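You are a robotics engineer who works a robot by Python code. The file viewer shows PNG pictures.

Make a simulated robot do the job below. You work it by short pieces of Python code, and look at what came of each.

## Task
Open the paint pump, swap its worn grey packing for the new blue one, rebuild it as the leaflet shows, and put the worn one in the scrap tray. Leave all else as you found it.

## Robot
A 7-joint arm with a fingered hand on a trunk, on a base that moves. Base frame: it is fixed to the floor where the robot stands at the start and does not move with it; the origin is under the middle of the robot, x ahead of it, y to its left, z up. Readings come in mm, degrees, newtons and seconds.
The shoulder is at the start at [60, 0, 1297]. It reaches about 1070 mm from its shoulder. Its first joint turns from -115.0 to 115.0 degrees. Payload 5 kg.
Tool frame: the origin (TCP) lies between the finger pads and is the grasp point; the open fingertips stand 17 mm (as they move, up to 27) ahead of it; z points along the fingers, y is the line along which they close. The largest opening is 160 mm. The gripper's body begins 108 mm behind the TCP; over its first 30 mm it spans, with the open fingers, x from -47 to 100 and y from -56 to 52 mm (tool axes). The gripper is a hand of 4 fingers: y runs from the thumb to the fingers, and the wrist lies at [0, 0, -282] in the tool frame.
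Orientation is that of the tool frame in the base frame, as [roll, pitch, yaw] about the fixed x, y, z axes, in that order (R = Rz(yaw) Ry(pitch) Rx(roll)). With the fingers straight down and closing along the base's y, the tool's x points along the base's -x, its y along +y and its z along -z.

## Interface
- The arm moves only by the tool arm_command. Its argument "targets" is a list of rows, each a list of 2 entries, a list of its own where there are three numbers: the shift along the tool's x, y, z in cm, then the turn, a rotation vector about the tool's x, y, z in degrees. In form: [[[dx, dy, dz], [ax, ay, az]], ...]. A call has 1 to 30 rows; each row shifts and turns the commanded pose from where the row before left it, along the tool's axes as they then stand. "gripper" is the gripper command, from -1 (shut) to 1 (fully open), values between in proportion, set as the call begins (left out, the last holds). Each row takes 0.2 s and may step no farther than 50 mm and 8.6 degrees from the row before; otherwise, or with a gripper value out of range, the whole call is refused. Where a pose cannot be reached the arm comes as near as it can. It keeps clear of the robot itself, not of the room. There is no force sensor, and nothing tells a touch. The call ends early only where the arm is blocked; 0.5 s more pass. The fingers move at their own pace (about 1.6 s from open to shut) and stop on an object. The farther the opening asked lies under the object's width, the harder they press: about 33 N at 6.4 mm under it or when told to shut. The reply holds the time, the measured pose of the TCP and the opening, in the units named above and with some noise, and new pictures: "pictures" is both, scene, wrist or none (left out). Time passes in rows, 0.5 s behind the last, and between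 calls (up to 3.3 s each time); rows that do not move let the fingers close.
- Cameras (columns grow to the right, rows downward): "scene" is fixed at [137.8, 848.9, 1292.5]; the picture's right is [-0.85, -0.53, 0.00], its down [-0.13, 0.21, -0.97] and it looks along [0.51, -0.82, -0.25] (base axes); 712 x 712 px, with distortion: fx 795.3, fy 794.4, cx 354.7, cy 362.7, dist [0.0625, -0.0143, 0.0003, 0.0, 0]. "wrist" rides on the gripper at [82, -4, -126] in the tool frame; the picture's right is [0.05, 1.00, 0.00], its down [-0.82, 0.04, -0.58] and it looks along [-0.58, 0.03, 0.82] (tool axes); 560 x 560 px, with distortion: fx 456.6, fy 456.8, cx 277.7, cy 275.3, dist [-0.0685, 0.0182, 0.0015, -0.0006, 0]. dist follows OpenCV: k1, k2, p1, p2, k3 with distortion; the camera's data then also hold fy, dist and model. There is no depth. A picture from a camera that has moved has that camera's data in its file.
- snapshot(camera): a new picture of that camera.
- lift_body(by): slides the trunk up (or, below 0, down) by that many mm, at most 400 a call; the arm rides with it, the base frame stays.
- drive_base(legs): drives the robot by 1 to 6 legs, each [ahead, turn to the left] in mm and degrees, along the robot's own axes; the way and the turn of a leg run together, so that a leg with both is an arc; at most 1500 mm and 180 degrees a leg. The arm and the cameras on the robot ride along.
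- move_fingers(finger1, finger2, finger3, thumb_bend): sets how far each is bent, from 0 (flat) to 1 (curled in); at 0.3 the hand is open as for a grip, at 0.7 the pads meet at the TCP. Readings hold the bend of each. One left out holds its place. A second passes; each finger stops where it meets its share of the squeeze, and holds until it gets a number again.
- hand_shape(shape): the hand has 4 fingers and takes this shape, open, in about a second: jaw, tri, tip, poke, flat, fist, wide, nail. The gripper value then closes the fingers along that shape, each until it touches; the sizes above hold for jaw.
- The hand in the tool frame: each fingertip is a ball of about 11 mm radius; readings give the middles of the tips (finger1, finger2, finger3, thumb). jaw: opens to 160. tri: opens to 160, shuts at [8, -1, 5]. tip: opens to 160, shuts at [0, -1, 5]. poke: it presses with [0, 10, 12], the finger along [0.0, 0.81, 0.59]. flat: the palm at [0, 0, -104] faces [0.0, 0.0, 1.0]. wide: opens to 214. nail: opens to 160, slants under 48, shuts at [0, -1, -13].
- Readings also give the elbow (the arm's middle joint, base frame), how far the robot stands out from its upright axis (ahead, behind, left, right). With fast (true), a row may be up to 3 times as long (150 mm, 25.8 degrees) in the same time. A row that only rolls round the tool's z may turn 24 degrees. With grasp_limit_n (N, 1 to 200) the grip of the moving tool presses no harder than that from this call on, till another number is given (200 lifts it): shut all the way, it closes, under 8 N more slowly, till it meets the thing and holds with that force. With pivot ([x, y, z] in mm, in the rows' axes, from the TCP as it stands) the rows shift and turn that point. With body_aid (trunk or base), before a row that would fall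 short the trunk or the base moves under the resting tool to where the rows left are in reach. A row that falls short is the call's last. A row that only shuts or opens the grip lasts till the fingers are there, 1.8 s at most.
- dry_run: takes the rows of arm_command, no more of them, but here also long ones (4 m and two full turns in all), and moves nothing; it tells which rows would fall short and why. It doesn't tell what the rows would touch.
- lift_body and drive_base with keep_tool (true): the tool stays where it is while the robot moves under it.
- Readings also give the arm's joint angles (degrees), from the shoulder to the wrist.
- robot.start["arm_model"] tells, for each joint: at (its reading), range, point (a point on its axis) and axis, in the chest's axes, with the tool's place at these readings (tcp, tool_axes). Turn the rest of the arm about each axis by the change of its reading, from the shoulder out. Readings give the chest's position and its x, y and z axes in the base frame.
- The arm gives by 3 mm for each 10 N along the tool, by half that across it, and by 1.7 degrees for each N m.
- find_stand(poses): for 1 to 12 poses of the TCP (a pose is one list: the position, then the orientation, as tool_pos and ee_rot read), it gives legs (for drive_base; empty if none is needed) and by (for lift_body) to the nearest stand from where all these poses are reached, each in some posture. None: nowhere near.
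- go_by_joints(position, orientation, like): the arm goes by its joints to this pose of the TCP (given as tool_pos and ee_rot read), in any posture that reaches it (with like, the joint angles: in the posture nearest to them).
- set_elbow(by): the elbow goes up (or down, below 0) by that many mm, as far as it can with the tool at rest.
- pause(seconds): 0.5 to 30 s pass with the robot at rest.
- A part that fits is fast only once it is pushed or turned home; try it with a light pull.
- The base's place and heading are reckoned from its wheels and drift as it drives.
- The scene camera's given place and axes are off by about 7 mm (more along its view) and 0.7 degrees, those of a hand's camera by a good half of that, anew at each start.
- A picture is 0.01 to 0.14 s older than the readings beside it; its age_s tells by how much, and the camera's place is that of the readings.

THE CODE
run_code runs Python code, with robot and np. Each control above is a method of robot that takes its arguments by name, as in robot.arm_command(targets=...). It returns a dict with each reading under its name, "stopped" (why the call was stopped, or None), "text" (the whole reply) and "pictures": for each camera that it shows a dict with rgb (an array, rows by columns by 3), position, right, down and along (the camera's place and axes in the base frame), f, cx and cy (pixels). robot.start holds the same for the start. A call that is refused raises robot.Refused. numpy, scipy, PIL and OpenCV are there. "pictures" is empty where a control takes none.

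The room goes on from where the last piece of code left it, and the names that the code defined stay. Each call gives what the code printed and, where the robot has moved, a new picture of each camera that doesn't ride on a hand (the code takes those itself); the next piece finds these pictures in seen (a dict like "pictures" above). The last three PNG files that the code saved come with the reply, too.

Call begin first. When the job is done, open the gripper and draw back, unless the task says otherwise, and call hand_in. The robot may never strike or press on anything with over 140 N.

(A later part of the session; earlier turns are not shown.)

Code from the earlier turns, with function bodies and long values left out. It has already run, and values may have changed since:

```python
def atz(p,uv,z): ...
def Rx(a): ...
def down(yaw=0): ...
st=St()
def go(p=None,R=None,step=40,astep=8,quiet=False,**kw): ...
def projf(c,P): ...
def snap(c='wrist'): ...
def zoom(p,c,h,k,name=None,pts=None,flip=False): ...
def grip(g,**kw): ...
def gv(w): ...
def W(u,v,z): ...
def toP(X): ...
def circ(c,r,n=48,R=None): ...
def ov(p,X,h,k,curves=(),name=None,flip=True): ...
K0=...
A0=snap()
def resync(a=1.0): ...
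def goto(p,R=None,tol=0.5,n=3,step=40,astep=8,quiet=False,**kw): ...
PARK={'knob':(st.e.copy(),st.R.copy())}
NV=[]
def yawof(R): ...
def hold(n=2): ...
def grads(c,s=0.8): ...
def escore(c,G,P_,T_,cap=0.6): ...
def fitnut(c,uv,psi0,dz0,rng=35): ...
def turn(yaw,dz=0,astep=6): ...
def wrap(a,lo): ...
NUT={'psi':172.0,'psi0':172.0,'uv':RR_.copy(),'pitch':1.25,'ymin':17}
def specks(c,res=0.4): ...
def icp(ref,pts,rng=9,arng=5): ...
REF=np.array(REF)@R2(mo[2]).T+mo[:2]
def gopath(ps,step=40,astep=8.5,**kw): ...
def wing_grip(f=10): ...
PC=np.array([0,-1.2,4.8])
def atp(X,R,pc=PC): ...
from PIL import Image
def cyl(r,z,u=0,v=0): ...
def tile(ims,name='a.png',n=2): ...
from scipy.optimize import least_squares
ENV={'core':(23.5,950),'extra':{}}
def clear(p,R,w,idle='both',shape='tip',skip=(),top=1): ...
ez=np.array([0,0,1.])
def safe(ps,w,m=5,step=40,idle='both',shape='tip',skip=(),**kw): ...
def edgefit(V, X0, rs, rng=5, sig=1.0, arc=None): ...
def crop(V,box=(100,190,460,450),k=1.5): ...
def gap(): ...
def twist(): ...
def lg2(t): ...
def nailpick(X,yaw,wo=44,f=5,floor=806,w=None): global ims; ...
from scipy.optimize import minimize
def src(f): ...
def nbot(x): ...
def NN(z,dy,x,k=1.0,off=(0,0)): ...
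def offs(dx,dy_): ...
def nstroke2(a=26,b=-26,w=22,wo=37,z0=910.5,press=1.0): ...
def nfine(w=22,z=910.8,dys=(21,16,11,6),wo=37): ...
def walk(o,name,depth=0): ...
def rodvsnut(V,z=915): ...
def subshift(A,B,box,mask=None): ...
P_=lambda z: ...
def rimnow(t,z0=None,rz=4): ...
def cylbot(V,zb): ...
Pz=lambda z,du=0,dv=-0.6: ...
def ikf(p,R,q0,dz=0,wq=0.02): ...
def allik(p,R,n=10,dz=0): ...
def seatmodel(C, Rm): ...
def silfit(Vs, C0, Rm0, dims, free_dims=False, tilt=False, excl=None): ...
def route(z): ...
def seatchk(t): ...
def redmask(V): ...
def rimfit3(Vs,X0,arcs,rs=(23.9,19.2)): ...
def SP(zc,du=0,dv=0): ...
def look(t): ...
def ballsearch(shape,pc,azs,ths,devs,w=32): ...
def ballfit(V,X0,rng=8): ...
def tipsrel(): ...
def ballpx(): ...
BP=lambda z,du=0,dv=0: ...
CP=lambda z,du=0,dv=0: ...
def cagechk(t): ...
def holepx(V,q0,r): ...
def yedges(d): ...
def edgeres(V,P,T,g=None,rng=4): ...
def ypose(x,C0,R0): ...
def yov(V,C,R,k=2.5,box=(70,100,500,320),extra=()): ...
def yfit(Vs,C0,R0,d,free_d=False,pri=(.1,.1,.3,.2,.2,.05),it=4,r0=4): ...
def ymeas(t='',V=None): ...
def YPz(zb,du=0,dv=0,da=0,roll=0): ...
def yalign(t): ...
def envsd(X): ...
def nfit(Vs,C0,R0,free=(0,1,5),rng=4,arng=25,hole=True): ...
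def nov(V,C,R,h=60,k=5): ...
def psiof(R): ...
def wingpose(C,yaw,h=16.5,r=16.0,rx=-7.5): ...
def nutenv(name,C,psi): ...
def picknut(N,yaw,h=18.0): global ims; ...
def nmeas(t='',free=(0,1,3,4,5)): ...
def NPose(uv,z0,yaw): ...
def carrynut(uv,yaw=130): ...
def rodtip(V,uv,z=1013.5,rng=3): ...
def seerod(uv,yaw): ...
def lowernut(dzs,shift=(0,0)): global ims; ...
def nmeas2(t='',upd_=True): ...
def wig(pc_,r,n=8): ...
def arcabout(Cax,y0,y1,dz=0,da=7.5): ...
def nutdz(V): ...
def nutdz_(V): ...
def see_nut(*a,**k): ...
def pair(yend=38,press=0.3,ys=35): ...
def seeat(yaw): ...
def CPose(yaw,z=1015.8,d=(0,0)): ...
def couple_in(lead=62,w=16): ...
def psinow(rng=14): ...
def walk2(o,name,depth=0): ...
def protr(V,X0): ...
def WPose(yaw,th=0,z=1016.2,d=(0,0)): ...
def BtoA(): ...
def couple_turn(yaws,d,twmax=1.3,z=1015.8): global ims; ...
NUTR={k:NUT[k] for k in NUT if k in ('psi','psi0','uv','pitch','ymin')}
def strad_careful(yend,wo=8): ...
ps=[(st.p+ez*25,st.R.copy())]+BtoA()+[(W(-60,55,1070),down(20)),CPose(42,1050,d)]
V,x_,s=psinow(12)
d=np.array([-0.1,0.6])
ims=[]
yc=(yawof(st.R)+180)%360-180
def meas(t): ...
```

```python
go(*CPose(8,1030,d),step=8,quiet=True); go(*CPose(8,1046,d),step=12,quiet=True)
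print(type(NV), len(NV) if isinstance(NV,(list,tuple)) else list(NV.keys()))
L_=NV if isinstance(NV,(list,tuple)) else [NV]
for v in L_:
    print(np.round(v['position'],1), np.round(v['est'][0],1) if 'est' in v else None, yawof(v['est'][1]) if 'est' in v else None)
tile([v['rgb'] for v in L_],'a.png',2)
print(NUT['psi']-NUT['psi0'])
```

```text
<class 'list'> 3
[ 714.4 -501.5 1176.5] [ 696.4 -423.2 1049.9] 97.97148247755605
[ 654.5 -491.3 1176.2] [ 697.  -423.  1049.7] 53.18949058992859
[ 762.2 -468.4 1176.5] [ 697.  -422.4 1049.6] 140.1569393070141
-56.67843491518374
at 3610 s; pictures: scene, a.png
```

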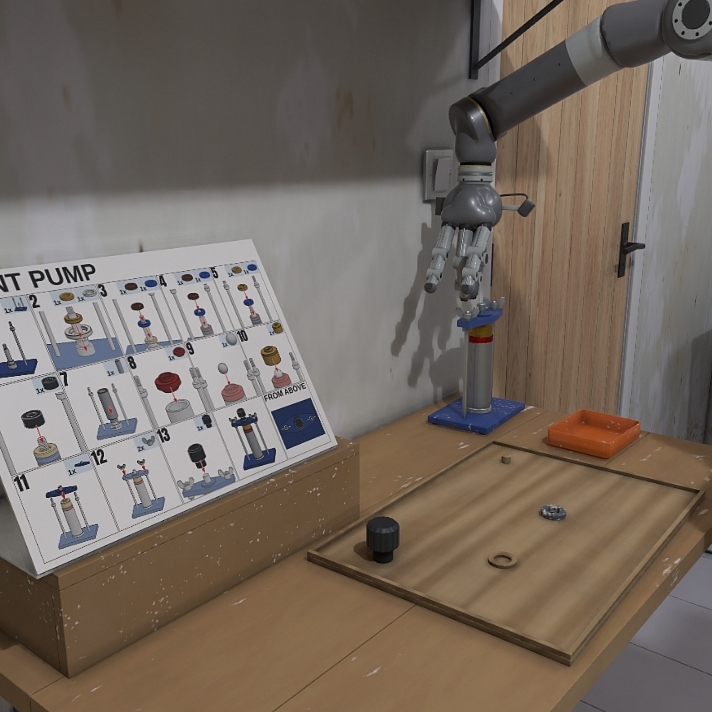

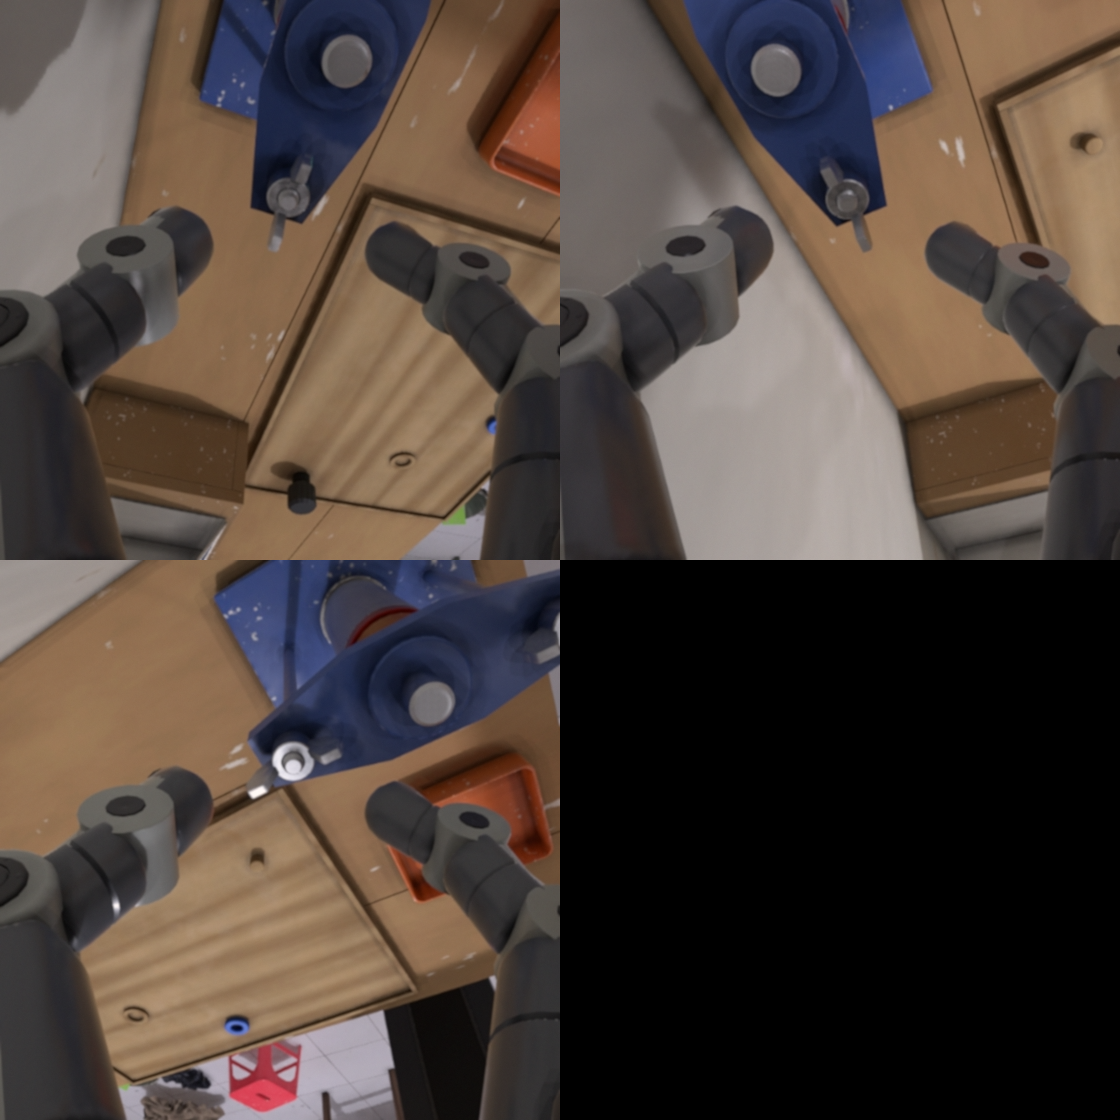

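```python
grip(gv(50))
ps=[(st.p+ez*25,st.R.copy())]+BtoA()[::-1]+[(W(*NUT['uv'],1060),down(135))]
safe(ps,50,m=5,step=35,astep=8); resync(0.9)
NV2=[]
for y in (140.2,98,53.2):
    goto(W(*NUT['uv'],1049.6),down(y),quiet=True); hold(2); NV2.append(snap())
def cz(V,c,r=22,k=12):
    u=projf(V,c[None])[0]; x0,y0=int(u[0])-r,int(u[1])-r
    return np.asarray(Image.fromarray(V['rgb'][y0:y0+2*r,x0:x0+2*r]).resize((2*r*k,2*r*k),Image.BICUBIC))
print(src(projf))
ims=[cz(v,np.array([697.,-423,1009]),26,11) for v in (NV[2],NV[0],NV[1])]+[cz(v,W(*NUT['uv'],1009),26,11) for v in NV2]
tile(ims,'a.png',3)
```

```text
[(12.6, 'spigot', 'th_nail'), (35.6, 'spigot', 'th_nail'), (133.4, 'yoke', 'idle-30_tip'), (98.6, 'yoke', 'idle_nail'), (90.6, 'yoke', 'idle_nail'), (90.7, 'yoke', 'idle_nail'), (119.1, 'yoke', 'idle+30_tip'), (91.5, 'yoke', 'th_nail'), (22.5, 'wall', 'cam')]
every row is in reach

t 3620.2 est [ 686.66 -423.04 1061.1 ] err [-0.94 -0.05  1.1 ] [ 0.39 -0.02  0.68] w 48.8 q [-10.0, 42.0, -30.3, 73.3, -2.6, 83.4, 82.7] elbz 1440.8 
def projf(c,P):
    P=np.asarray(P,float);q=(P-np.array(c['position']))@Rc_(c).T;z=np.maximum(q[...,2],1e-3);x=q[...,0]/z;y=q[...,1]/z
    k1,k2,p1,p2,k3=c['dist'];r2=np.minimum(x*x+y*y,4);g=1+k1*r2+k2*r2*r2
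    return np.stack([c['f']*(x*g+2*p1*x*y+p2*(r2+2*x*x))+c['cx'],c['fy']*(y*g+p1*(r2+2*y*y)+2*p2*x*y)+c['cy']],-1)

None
at 3629 s; pictures: scene, a.png
```

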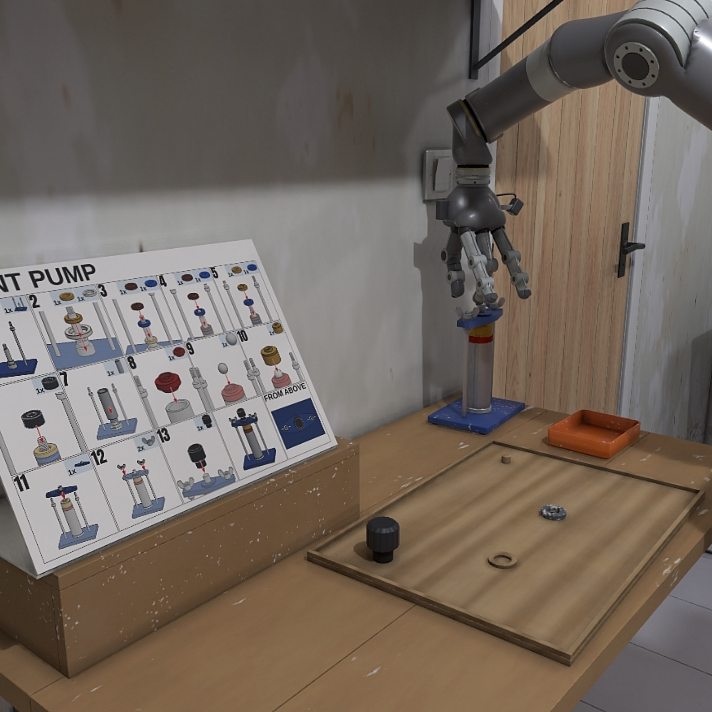

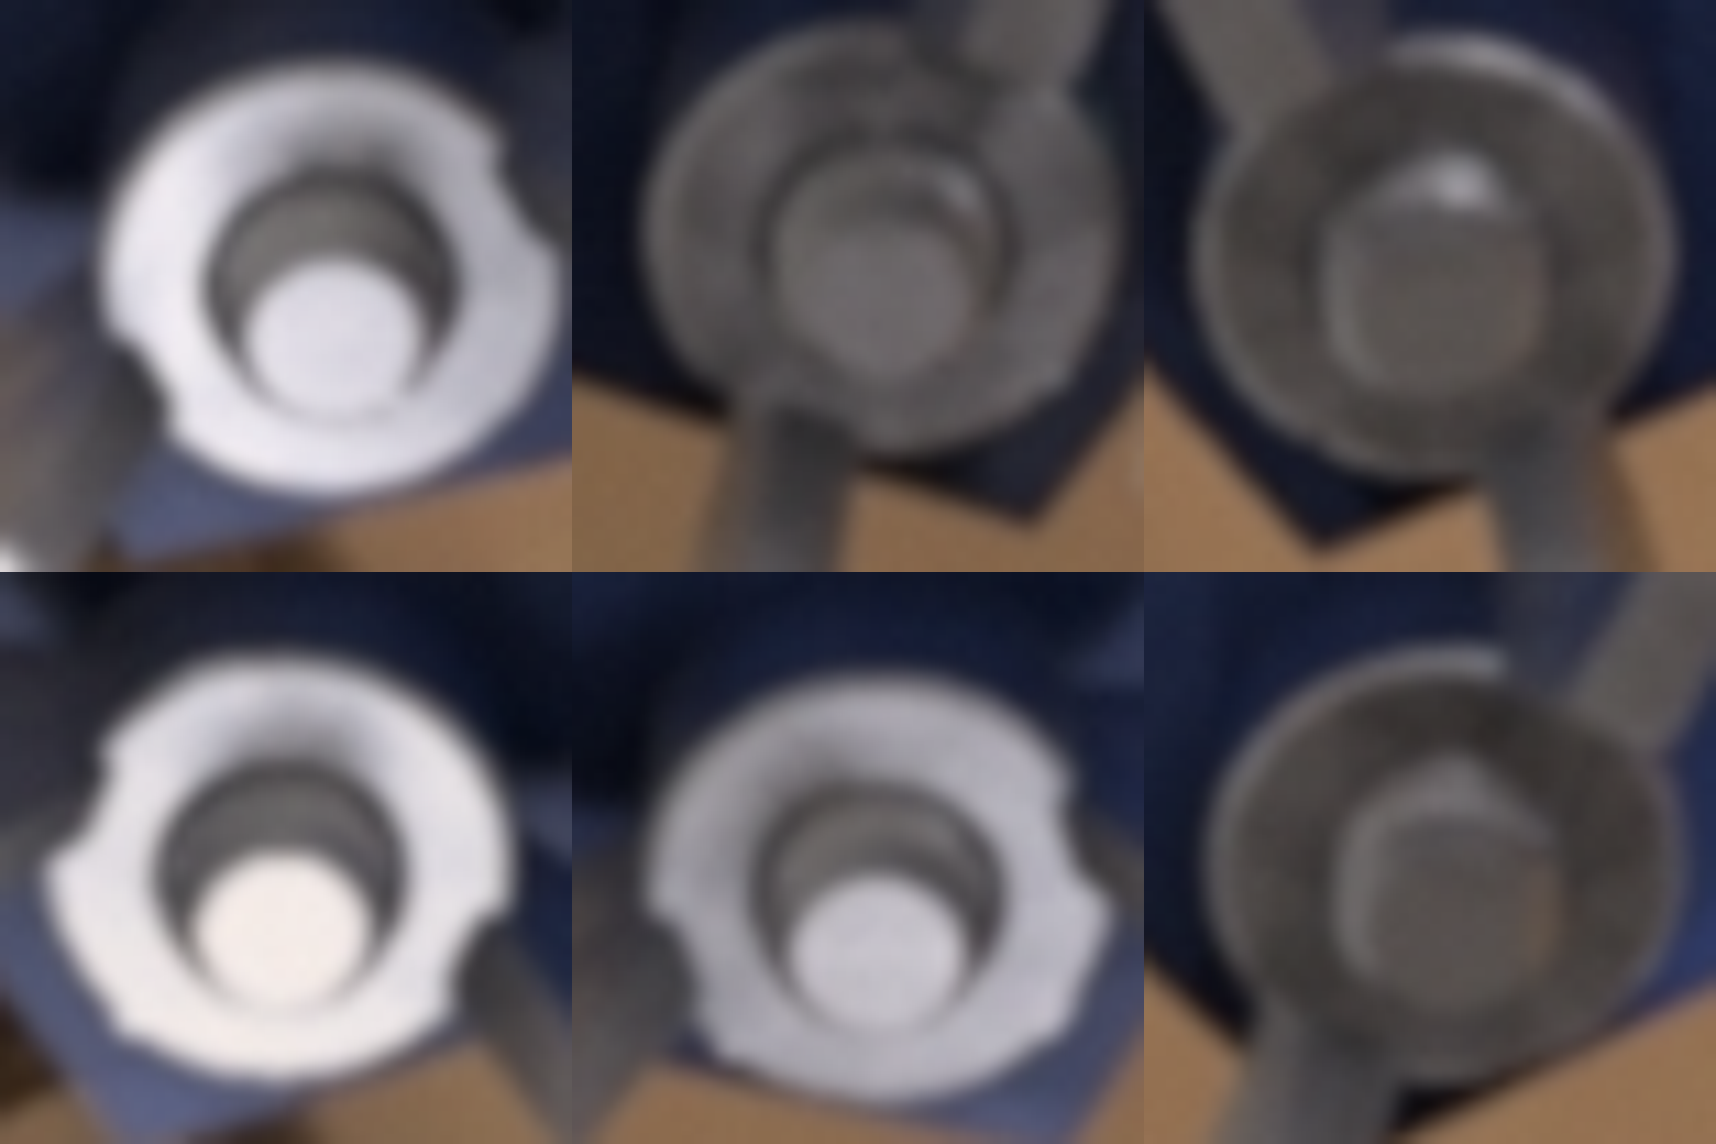

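```python
from scipy.ndimage import map_coordinates
def edge_r(g,c,ang,r0,r1,sign):
    rs=np.arange(r0,r1,0.05); v=map_coordinates(g,[c[1]+rs*np.sin(ang),c[0]+rs*np.cos(ang)],order=3); dv=sign*np.gradient(v); i=np.argmax(dv); return rs[i],dv[i]
def tipoff(V,c3):
    g=V['rgb'].astype(float).mean(2); u=projf(V,c3[None])[0]
    # hub top (bright disc) ellipse centre with fixed aspect
    ys,xs=np.mgrid[int(u[1])-26:int(u[1])+27,int(u[0])-26:int(u[0])+27]; sub=g[ys,xs]; m=sub>0.7*sub.max(); c=np.array([xs[m].mean(),ys[m].mean()])
    for it in range(3):
        A=np.radians(np.r_[np.arange(-115,-64,5),np.arange(70,116,5),np.arange(-180,180,10)]); P=np.array([c+edge_r(g,c,a,16,24,-1)[0]*np.array([np.cos(a),np.sin(a)]) for a in A])
        r=least_squares(lambda x:np.hypot((P[:,0]-x[0])/x[2],(P[:,1]-x[1])/x[3])*20-20,[c[0],c[1],21,19.5],loss='cauchy',f_scale=.15).x; c=r[:2]
    c2=c+[0,5.5]
    for it in range(3):
        A=np.radians(np.arange(-200,21,8)); P=np.array([c2+edge_r(g,c2,a,5,10,-1)[0]*np.array([np.cos(a),np.sin(a)]) for a in A])
        r2=least_squares(lambda x:np.hypot((P[:,0]-x[0])/x[2],(P[:,1]-x[1])/(x[2]*r[3]/r[2]))*8-8,[c2[0],c2[1],8],loss='cauchy',f_scale=.15).x; c2=r2[:2]
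    X=atz(V,c,1008.1); pr=lambda h:projf(V,(X+ez*h)[None])[0]
    hs=np.arange(0,9,.01); h=hs[np.argmin([abs(pr(h_)[1]-c2[1]) for h_ in hs])]
    return round(h,2),np.round(r[2:],1),round(r2[2],2),np.round(c2-c,2)
print('orig',tipoff(NV[2],np.array([697.,-423,1009])))
print('left',tipoff(NV2[0],W(*NUT['uv'],1009)))
NUTL={k:NUT[k] for k in ('psi','psi0','uv','pitch','ymin')}
nutenv('nutL',W(-0.6,56,1000.0),NUTL['psi']); nutenv('nutR',None,0)
NUT.update(NUTR)
ps=[(st.p+ez*10,down(100)),(W(*NUT['uv'],1060),down(120)),(W(*NUT['uv'],1049.6),down(138))]
safe(ps,50,m=4,step=30); resync(0.9); goto(*ps[-1],quiet=True); hold(2)
V=snap(); print('right',tipoff(V,W(*NUT['uv'],1009))); V2=snap(); print('right',tipoff(V2,W(*NUT['uv'],1009)))
x_,s=fitnut(V,NUT['uv'],NUT['psi'],0,14); print(x_, x_[2]-NUT['psi0'], s)
print(clear(W(*NUT['uv'],1021),down(137),50,top=4))
tile([V['rgb'],cz(V,W(*NUT['uv'],1009),26,11)],'a.png',2)
```

```text
orig (np.float64(5.46), array([20.7, 19.4]), np.float64(8.02), array([0.43, 5.96]))
left (np.float64(8.99), array([20.8, 19. ]), np.float64(-318948.13), array([ 16716.46, 397977.4 ]))
[(24.0, 'nutL5', 'f2_nail'), (24.5, 'nutL5', 'f2_nail'), (9.0, 'wall', 'cam')]
every row is in reach

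t 3631.6 est [ 683.01 -532.87 1048.77] err [ 0.59  0.1  -0.83] [0.49 0.02 0.74] w 48.8 q [1.9, 47.9, -28.9, 64.2, -3.0, 87.2, 70.1] elbz 1411.1 
right (np.float64(5.19), array([20.8, 19.1]), np.float64(7.76), array([0.09, 5.76]))
right (np.float64(5.2), array([20.7, 19.1]), np.float64(7.81), array([0.02, 5.77]))
[   -0.11     0.15 -1318.52] -55.821762907613675 1.7796894439068716
[(2.5, 'yoke', 'th_nail'), (6.2, 'core', 'th_nail'), (9.8, 'wall', 'cam'), (15.1, 'spigot', 'th_tip')]
at 3633 s; pictures: scene, a.png
```

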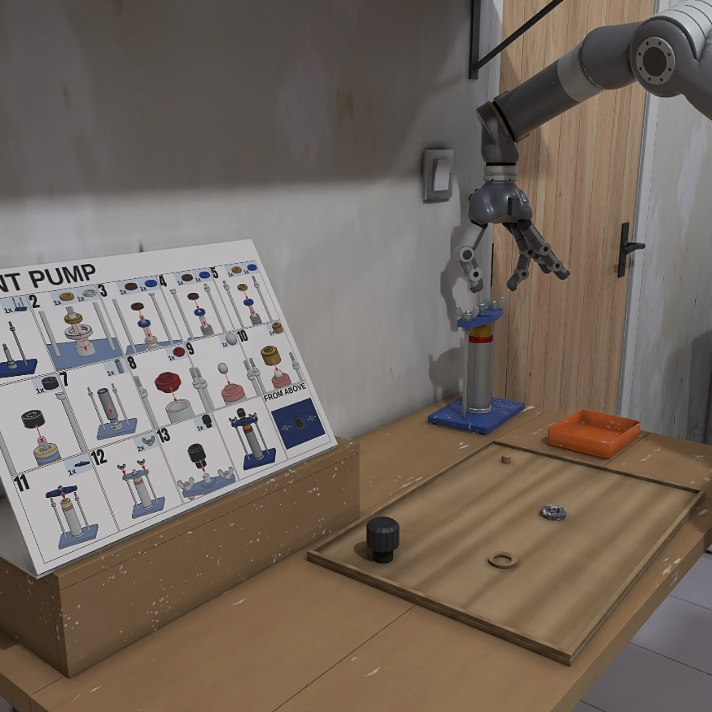

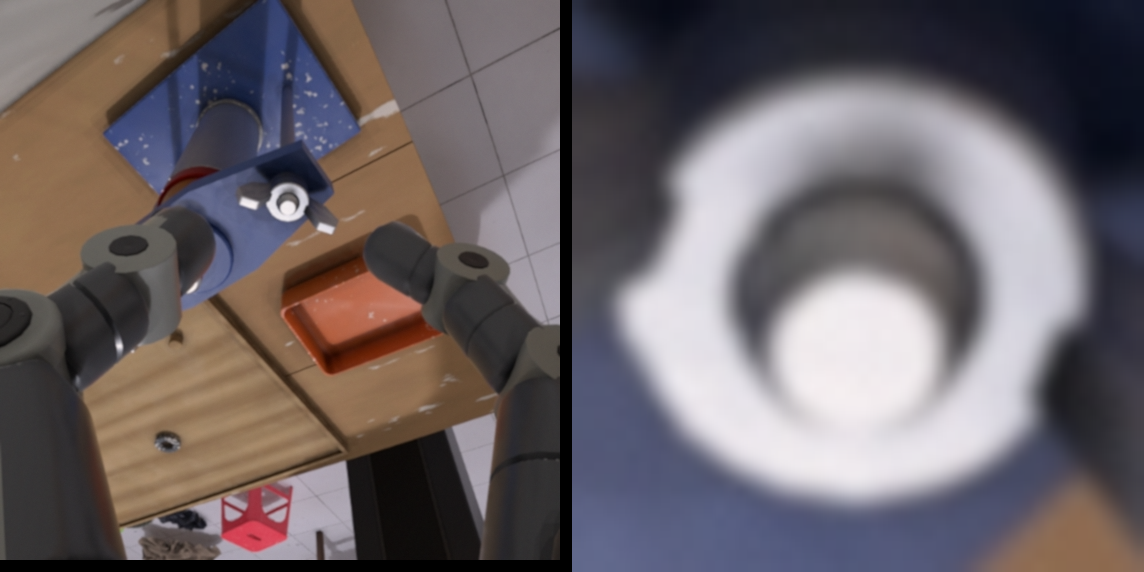

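```python
def crescent(V,c3):
    g=V['rgb'].astype(float).mean(2); u=projf(V,c3[None])[0]
    ys,xs=np.mgrid[int(u[1])-26:int(u[1])+27,int(u[0])-26:int(u[0])+27]; sub=g[ys,xs]; m=sub>0.7*sub.max(); c=np.array([xs[m].mean(),ys[m].mean()])
    # column of the tip: darkest crescent's centre
    yy=np.arange(c[1]-24,c[1]+24,0.05); out=[]
    for dx in np.arange(-5,5.1,1):
        v=map_coordinates(g,[yy,np.full_like(yy,c[0]+dx)],order=3); dv=np.gradient(v)
        def pk(lo,hi,sg):
            mm=(yy>c[1]+lo)&(yy<c[1]+hi); i=np.argmax(np.where(mm,sg*dv,-9)); w=np.clip(sg*dv-0.5*sg*dv[i],0,None)*(np.abs(yy-yy[i])<2); return (w*yy).sum()/w.sum()
        out.append((dx,pk(-23,-16,1),pk(-14,-7,-1),pk(-6,2,1),pk(15,23,-1)))
    o=np.array(out); ex=[]
    for k in (1,2,3,4):
        p_=np.polyfit(o[:,0],o[:,k],2); x0=np.clip(-p_[1]/2/p_[0],-2,2); ex.append(np.polyval(p_,x0))
    X=atz(V,c,1008.1); sc_=(projf(V,(X+ez*5)[None])[0]-projf(V,X[None])[0])[1]/5
    return dict(hub=round(ex[3]-ex[0],2),bore_tip=round(ex[2]-ex[1],2),mid_tip=round(ex[2]-(ex[0]+ex[3])/2,2),pxmm=round(sc_,3))
print('orig ',crescent(NV[2],np.array([697.,-423,1009])))
print('left ',crescent(NV2[0],W(*NUTL['uv'],1009)), crescent(NV2[1],W(*NUTL['uv'],1009)))
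print('right',crescent(V,W(*NUT['uv'],1009)),crescent(V2,W(*NUT['uv'],1009)))
NUT['psi']=x_[2]; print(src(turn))
```

```text
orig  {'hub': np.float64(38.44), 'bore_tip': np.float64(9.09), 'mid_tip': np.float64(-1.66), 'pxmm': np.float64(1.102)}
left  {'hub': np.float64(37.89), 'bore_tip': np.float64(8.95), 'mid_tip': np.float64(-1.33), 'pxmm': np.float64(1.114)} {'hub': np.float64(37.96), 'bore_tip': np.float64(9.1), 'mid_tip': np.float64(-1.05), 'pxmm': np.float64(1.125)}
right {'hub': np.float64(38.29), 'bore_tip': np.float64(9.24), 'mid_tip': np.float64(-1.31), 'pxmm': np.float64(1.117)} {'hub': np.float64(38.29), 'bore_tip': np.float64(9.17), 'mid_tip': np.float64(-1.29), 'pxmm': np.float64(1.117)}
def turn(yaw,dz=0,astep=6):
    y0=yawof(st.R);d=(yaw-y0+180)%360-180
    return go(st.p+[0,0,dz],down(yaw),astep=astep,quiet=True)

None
at 3633 s; pictures: none, as the robot has not moved
```

```python
ims=[]
yw=wing_grip(12); print(yw, st.last['width'])
ims.append(crop(snap(),(190,130,390,290),2.3))
psi_s=NUT['psi']
for y in np.arange(yw-8,58,-9):
    turn(y,0,astep=5); V=snap(); x_,s=fitnut(V,NUT['uv'],NUT['psi']-6,-0.2,12); lag=x_[2]-(psi_s+y-yw); NUT['psi']=x_[2]
    print('yaw %.0f rem %.1f lag %.1f s %.2f w %.1f tw %.2f'%(y,x_[2]-NUT['psi0'],lag,s,st.last['width'],twist()),np.round(st.R.T@(st.e-st.p),1),np.array(st.last['fingertips'])[[1,3],0])
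    ims.append(crop(V,(190,130,390,290),2.3))
    if lag>9 or st.last['width']<33: print('stop'); break
tile(ims,'a.png',4)
```

```text
see: d [-0.23  0.5 ] psi -1319.1 exp -1318.5 score 1.75
120.92268300338742 36.8
yaw 113 rem -55.6 lag 8.8 s 1.72 w 36.4 tw 0.69 [ 1.2 -0.7  0.2] [ 0.  -0.2]
yaw 104 rem -54.7 lag 18.6 s 1.70 w 33.2 tw 0.23 [ 2.2  0.2 -1. ] [-0.1  0.4]
stop
at 3639 s; pictures: scene, a.png
```

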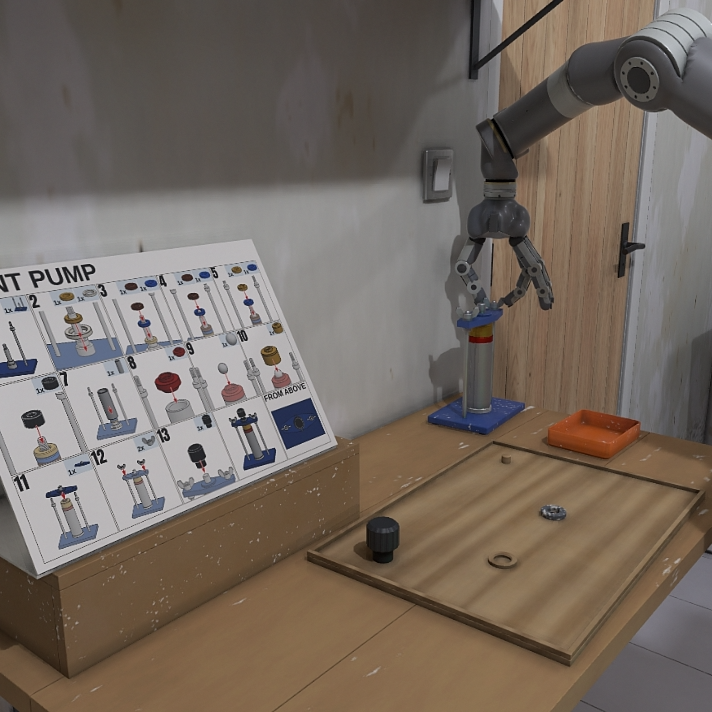

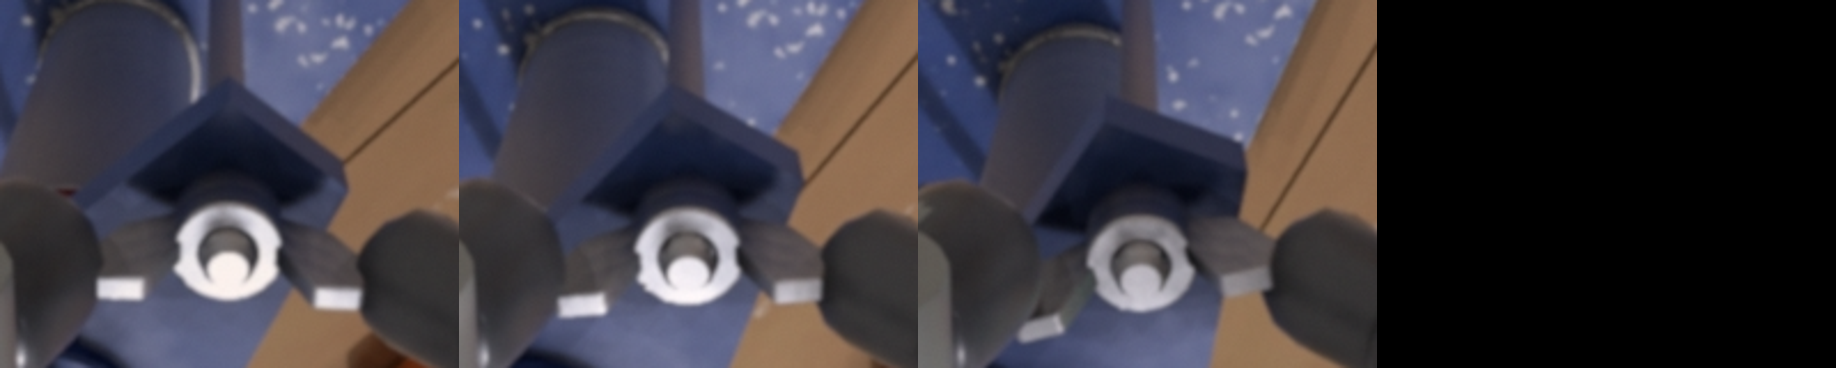

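```python
grip(gv(50),grasp_limit_n=200); hold(2); go(st.p+ez*30,step=10,quiet=True)
goto(W(*NUT['uv'],1049.6),down(130),quiet=True); hold(1); V=snap(); x_,s=fitnut(V,NUT['uv'],NUT['psi'],-0.2,14); print(x_, x_[2]-NUT['psi0'], s); NUT['psi']=x_[2]; NUTR['psi']=x_[2]
print(icp(REF,specks(V),4,3)); print(crescent(V,W(*NUT['uv'],1009)))
nutenv('nutR',W(-0.6,-54.3,1000.0),NUTR['psi'])
print(PARK['knob'] if not isinstance(PARK['knob'],dict) else {k:v for k,v in PARK['knob'].items()})
print(type(K0),type(A0), ENV['extra']['knob'])
tile([V['rgb']]+[v['rgb'] for v in (K0 if isinstance(K0,list) else [K0])]+[v['rgb'] for v in (A0 if isinstance(A0,list) else [A0])],'a.png',3)
```

```text
[   -0.71    -0.18 -1318.49] -55.78980709099983 1.7501209439993617
(array([-1.85,  1.12,  0.02]), 14)
{'hub': np.float64(38.62), 'bore_tip': np.float64(9.23), 'mid_tip': np.float64(-1.34), 'pxmm': np.float64(1.112)}
(array([569.87,  85.82, 848.49]), array([[-0.99,  0.15,  0.  ],
       [ 0.15,  0.99,  0.  ],
       [ 0.  ,  0.  , -1.  ]]))
<class 'dict'> <class 'dict'> ((569.6, 85.2), 20, 806, 857)
at 3646 s; pictures: scene, a.png
```

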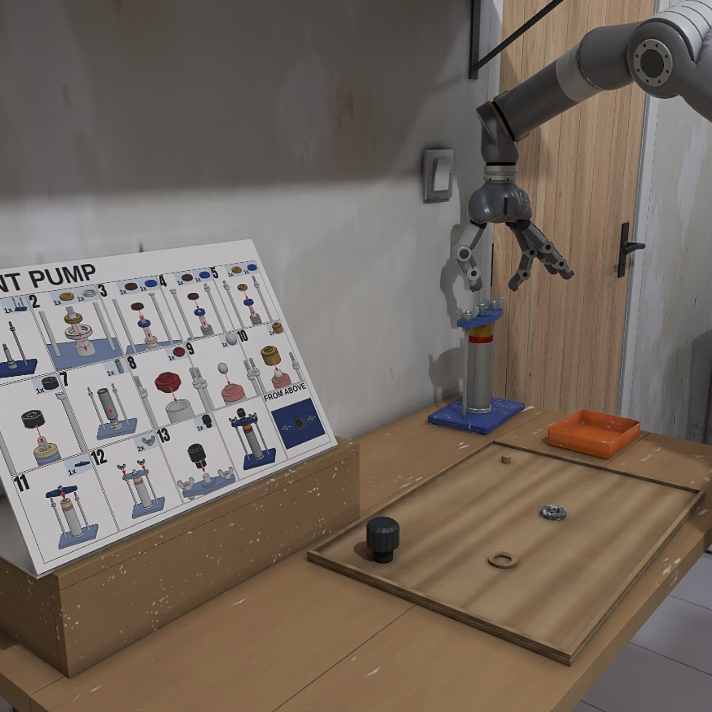

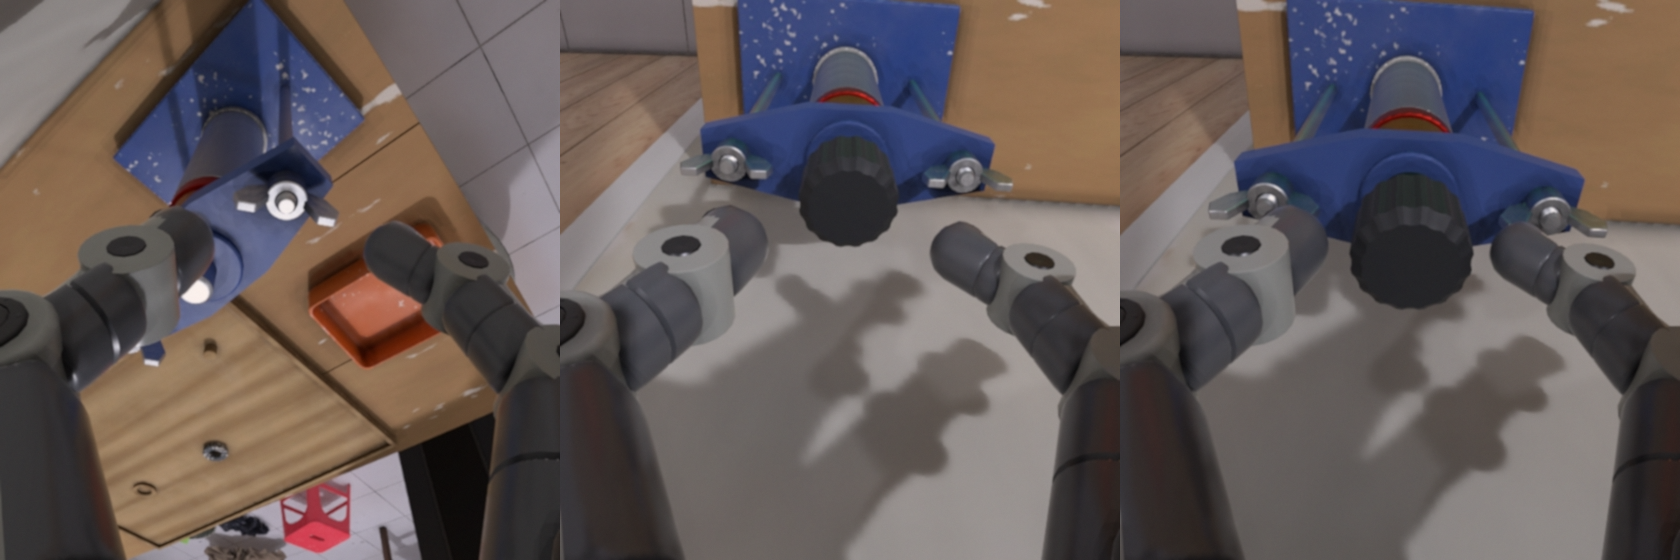

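```python
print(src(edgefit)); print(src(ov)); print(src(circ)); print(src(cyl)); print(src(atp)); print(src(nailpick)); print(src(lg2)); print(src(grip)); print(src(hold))
for v in (K0,A0): print(np.round(v['est'][0],1), yawof(v['est'][1]))
KX=np.array([569.6,85.2,843.7]); kk=ENV['extra'].pop('knob')
for y in (60,75,87,100,120,140,170,200,351):
    R=down(y)@Rx(-2.4); print(y, clear(atp(KX,R,PC),R,54,top=2))
ENV['extra']['knob']=kk
for y in (60,75,87,100):
    R=down(y)@Rx(-2.4); print('pump',y, clear(atp(W(0,0,1038.7),R,PC),R,54,top=3), clear(atp(W(0,0,1075),R,PC),R,40,top=2))
```

```text
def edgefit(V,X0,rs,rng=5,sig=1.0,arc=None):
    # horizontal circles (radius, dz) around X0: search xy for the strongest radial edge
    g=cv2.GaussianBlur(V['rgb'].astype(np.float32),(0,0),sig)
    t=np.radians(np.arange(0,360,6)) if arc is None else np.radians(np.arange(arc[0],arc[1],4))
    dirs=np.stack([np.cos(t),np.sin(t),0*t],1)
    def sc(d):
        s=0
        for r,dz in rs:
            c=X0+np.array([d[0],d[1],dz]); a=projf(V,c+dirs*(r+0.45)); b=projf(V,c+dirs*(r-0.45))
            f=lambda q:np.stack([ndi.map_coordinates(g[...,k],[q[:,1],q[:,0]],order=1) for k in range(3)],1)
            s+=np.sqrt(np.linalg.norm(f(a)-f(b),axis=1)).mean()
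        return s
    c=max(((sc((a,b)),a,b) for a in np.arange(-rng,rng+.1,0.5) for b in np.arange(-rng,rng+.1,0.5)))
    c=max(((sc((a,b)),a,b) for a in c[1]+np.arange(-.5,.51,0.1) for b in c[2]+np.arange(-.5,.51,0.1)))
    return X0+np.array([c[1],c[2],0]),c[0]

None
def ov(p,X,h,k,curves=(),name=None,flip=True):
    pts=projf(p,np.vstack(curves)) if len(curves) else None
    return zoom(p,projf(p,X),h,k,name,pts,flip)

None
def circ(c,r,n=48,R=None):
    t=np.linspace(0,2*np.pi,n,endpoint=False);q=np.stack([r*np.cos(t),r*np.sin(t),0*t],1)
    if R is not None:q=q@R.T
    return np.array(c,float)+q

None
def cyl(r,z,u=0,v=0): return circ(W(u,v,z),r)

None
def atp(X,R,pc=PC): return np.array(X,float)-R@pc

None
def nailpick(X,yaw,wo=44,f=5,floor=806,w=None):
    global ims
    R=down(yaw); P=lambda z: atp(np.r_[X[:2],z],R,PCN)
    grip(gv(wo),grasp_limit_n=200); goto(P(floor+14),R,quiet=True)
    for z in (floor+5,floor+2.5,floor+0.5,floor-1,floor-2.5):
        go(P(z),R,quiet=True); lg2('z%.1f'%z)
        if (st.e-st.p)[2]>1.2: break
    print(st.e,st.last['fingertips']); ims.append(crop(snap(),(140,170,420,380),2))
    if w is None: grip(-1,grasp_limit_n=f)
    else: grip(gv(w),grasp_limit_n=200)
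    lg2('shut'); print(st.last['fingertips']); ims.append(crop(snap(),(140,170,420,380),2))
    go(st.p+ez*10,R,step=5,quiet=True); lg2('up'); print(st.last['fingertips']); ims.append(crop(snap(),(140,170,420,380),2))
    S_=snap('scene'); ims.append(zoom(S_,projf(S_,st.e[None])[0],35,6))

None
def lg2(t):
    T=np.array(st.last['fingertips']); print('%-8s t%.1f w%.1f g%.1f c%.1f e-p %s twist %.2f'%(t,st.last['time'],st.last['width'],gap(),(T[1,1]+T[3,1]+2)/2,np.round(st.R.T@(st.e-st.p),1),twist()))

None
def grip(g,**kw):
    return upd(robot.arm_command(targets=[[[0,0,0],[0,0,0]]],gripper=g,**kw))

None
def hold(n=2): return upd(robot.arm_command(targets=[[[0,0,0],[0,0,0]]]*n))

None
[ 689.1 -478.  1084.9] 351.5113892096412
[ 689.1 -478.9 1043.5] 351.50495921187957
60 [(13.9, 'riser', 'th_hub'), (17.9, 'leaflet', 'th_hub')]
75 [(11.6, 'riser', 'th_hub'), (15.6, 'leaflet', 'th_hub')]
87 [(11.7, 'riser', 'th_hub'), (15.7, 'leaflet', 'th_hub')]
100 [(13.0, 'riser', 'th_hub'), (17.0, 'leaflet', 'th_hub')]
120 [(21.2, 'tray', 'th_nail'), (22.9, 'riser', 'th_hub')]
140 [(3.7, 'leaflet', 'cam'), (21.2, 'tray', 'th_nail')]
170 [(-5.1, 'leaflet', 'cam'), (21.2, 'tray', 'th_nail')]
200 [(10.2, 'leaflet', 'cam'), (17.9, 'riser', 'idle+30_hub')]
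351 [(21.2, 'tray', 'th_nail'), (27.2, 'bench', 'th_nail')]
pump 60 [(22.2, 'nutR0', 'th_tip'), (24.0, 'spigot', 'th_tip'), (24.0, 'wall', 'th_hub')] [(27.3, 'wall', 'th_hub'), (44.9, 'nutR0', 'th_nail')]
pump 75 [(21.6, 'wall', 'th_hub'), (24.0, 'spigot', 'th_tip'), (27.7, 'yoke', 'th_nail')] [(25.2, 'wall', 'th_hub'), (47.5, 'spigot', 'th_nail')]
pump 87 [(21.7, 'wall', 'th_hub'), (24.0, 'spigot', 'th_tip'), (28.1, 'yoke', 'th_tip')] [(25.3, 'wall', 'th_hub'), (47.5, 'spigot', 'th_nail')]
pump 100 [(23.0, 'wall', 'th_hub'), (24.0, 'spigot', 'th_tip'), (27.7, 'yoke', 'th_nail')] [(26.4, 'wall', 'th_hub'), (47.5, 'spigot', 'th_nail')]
at 3646 s; pictures: none, as the robot has not moved
```

```python
RK=down(105)@Rx(-2.4)
KP=lambda z,uv=(0,0): atp(W(uv[0],uv[1],z),RK,PC)
grip(gv(54))
ps=[(st.p+ez*15,st.R.copy()),(KP(1062),RK)]
safe(ps,54,m=5,step=25); resync(0.9); SV=[]; ims=[]
for z in (1062,1040):
    goto(KP(z),RK,quiet=True,tol=0.4); hold(1); V=snap(); SV.append(V)
    for zt in (1018,):
        X,s=edgefit(V,W(0,0,zt),[(7.0,0)],rng=4); print(z,zt,np.round(toP(X),2),round(s,2))
    X2,s=edgefit(V,W(0,0,1002.5),[(19.5,0)],rng=4); print('boss',np.round(toP(X2),2),round(s,2))
    ims.append(ov(V,X,70,4,[circ(X,7),circ(X-ez*1,8),circ(X2,19.5),circ(np.r_[X[:2],1002.5],8)],flip=False))
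tile(ims,'a.png',2)
```

```text
[(16.2, 'wall', 'cam'), (16.2, 'wall', 'cam')]
every row is in reach

t 3647.9 est [ 683.03 -479.44 1067.9 ] err [-1.48 -0.63  1.05] [ 0.2  -0.15  0.38] w 53.4 q [-8.3, 47.2, -38.3, 66.5, -0.7, 91.5, 103.6] elbz 1417.4 
1062 1018 [  -1.19   -0.16 1018.  ] 8.45
boss [   2.3   -4.2 1002.5] 3.89
1040 1018 [  -1.05    1.05 1018.  ] 9.19
boss [   2.03   -2.71 1002.5 ] 4.12
at 3652 s; pictures: scene, a.png
```

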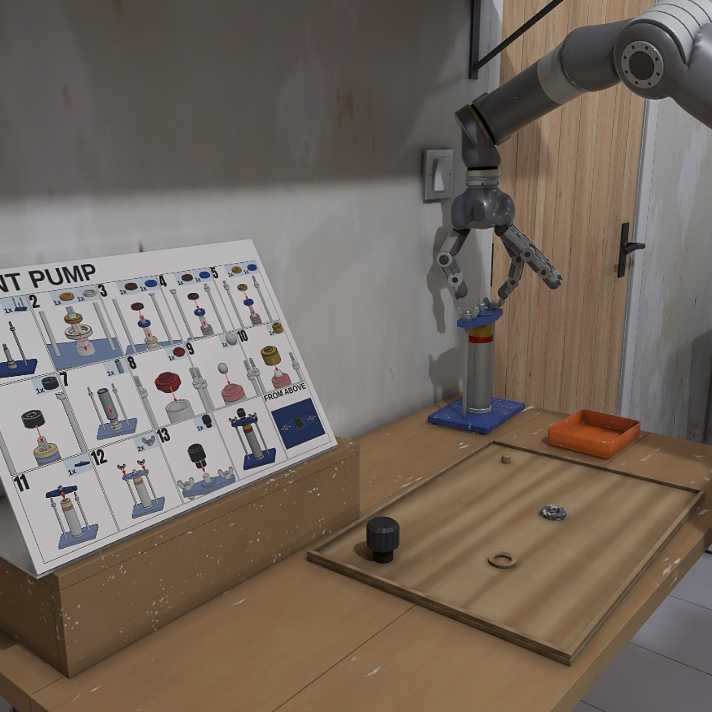

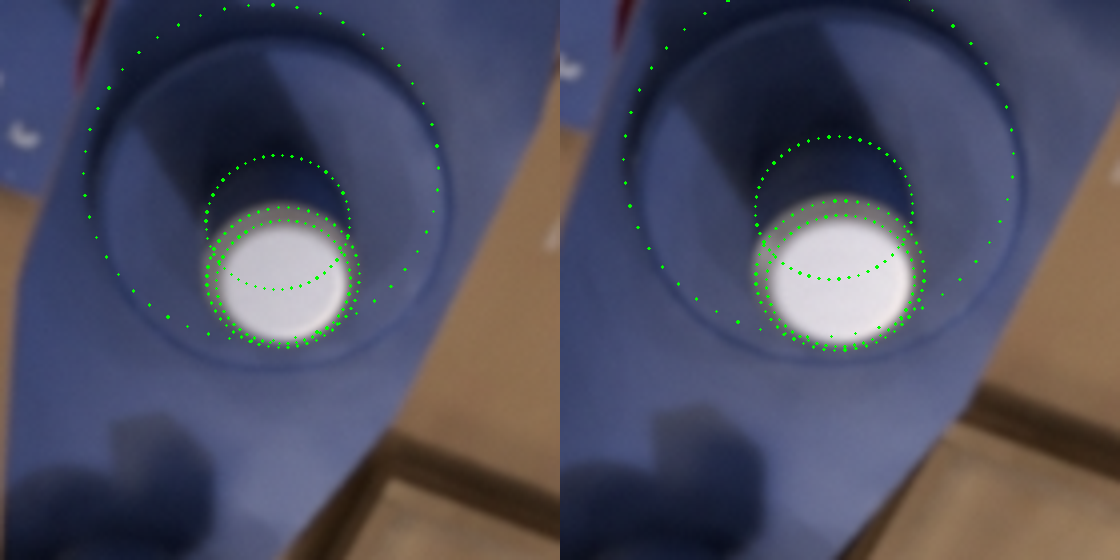

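```python
KT=lambda X,z: atp(np.r_[X[:2],z],RK,PC)
ps=[(KP(1075),RK),(W(-130,0,1075),RK),(np.array([500,-100,1000.]),RK),(KT((545,85.2),930),RK),(KT((569.6,85.2),885),RK)]
safe(ps,54,m=5,step=35); resync(0.9); goto(*ps[-1],quiet=True); hold(1)
V=snap(); KV=[V]
for r in (16,16.5,17,17.5,18,18.5,19,19.5):
    X,s=edgefit(V,np.array([569.6,85.2,856]),[(r,0)],rng=4); print(r,np.round(X,1),round(s,2))
tile([V['rgb'],zoom(V,projf(V,np.array([569.6,85.2,845])),70,4,None,None,False)],'a.png',2)
```

```text
[(24.6, 'wall', 'th_hub'), (24.6, 'wall', 'th_hub'), (77.8, 'nutL5', 'th_tip'), (42.9, 'leaflet', 'th_hub'), (16.1, 'riser', 'th_hub')]
every row is in reach

trunk z 1176.5 -> 1177.9
t 3657.5 est [563.7   84.86 893.46] err [-4.93 -0.08  3.62] [0.24 0.08 0.65] w 53.8 q [-60.4, 50.9, -30.1, 86.2, 13.3, 62.6, 161.1] elbz 1394.3 
16 [569.3  86.  856. ] 4.27
16.5 [568.7  86.7 856. ] 4.16
17 [568.   85.8 856. ] 4.18
17.5 [567.8  84.6 856. ] 4.22
18 [568.2  83.8 856. ] 4.07
18.5 [569.   83.4 856. ] 3.81
19 [570.  84. 856.] 4.5
19.5 [570.1  83.9 856. ] 4.84
at 3659 s; pictures: scene, a.png
```

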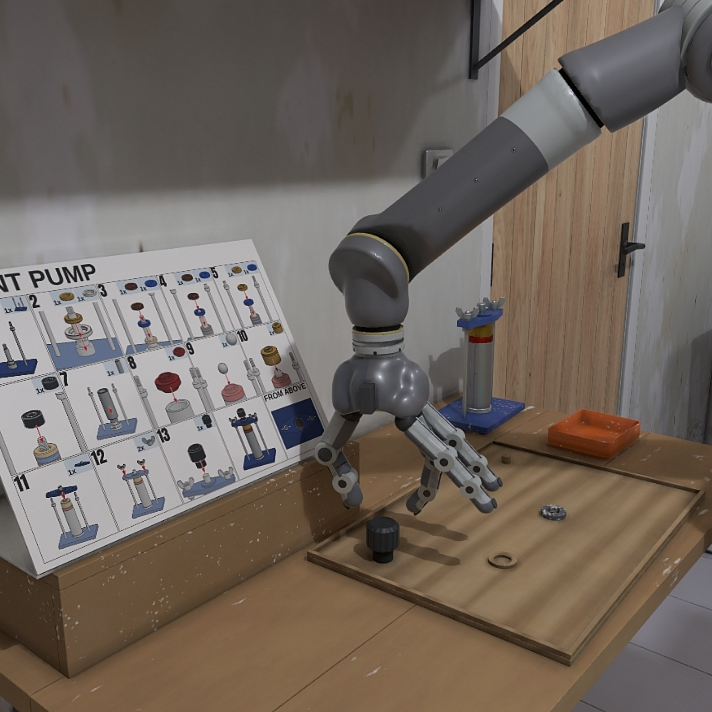

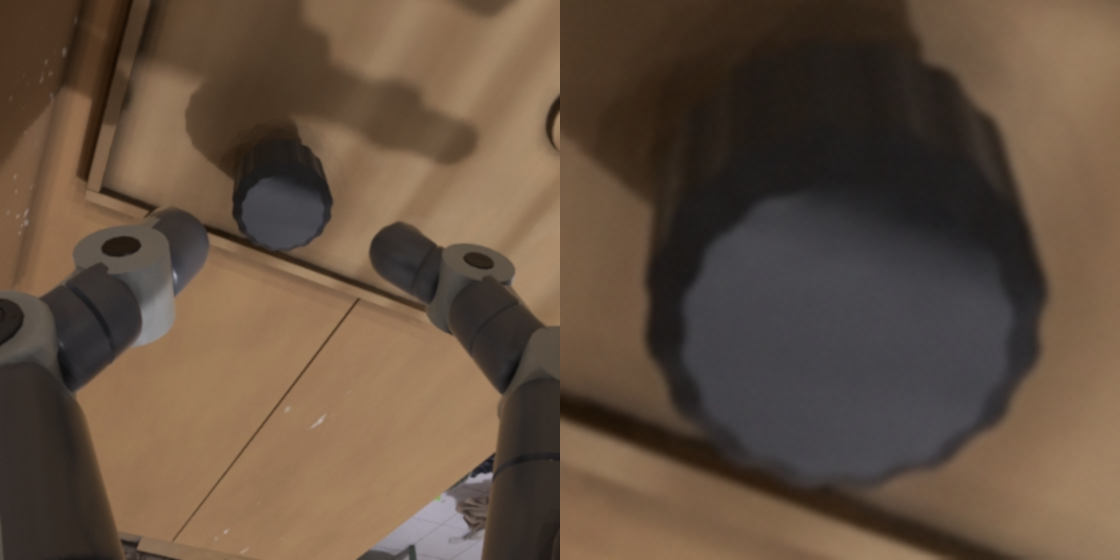

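```python
def knobfit(V,X0,rng=3):
    G=grads(V); t=np.linspace(0,2*np.pi,96,endpoint=False)
    def pts(x):
        r=x[3]+0.35*np.cos(16*(t-np.radians(x[2]))); dr=-0.35*16*np.sin(16*(t-np.radians(x[2])))
        D_=np.c_[np.cos(t),np.sin(t),0*t]; T_=np.c_[-np.sin(t),np.cos(t),0*t]
        return X0+np.array([x[0],x[1],0])+D_*r[:,None],T_
    def sc(x):
        P_,T_=pts(x); return -escore(V,G,P_,T_).mean()
    g=np.arange(-rng,rng+.01,.5); b=min((sc((a,b_,0,r)),a,b_,r) for a in g for b_ in g for r in (15,15.5,16))
    b=min((sc((b[1],b[2],p_,b[3])),b[1],b[2],p_,b[3]) for p_ in np.arange(0,22.5,2.25))
    x0=np.array(b[1:]); r=minimize(sc,x0,method='Nelder-Mead',options=dict(initial_simplex=x0+np.vstack([np.zeros(4),np.diag([.3,.3,2,.2])]),xatol=.02,fatol=1e-4))
    return X0+np.array([r.x[0],r.x[1],0]),r.x[2:],-r.fun,pts(r.x)[0]
X,q_,s,P_=knobfit(V,np.array([569.6,85.2,856])); print(X,q_,s)
ims=[ov(V,X,70,4,[P_,circ(X-ez*3,19),circ(X-ez*50,11.5)],flip=False)]
goto(KT(X,866),RK,step=10,quiet=True); hold(1); V=snap(); X,q_,s,P_=knobfit(V,X); print(X,q_,s); KV.append(V)
ims.append(ov(V,X,70,4,[P_,circ(X-ez*3,19),circ(X-ez*50,11.5)],flip=False))
tile(ims,'a.png',2); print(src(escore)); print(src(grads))
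```

```text
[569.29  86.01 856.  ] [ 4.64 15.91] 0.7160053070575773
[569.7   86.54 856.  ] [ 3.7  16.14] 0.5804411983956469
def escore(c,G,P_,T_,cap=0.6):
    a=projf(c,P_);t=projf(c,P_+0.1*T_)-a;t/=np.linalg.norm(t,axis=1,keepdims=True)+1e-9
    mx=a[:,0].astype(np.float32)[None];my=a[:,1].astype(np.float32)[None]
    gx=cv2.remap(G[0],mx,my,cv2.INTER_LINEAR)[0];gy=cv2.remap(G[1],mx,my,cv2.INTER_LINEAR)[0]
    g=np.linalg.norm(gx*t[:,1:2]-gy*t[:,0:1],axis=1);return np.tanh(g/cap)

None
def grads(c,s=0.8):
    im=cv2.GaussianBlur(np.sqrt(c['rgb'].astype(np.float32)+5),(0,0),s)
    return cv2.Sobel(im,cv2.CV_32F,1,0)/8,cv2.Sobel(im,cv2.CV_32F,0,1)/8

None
at 3661 s; pictures: scene, a.png
```

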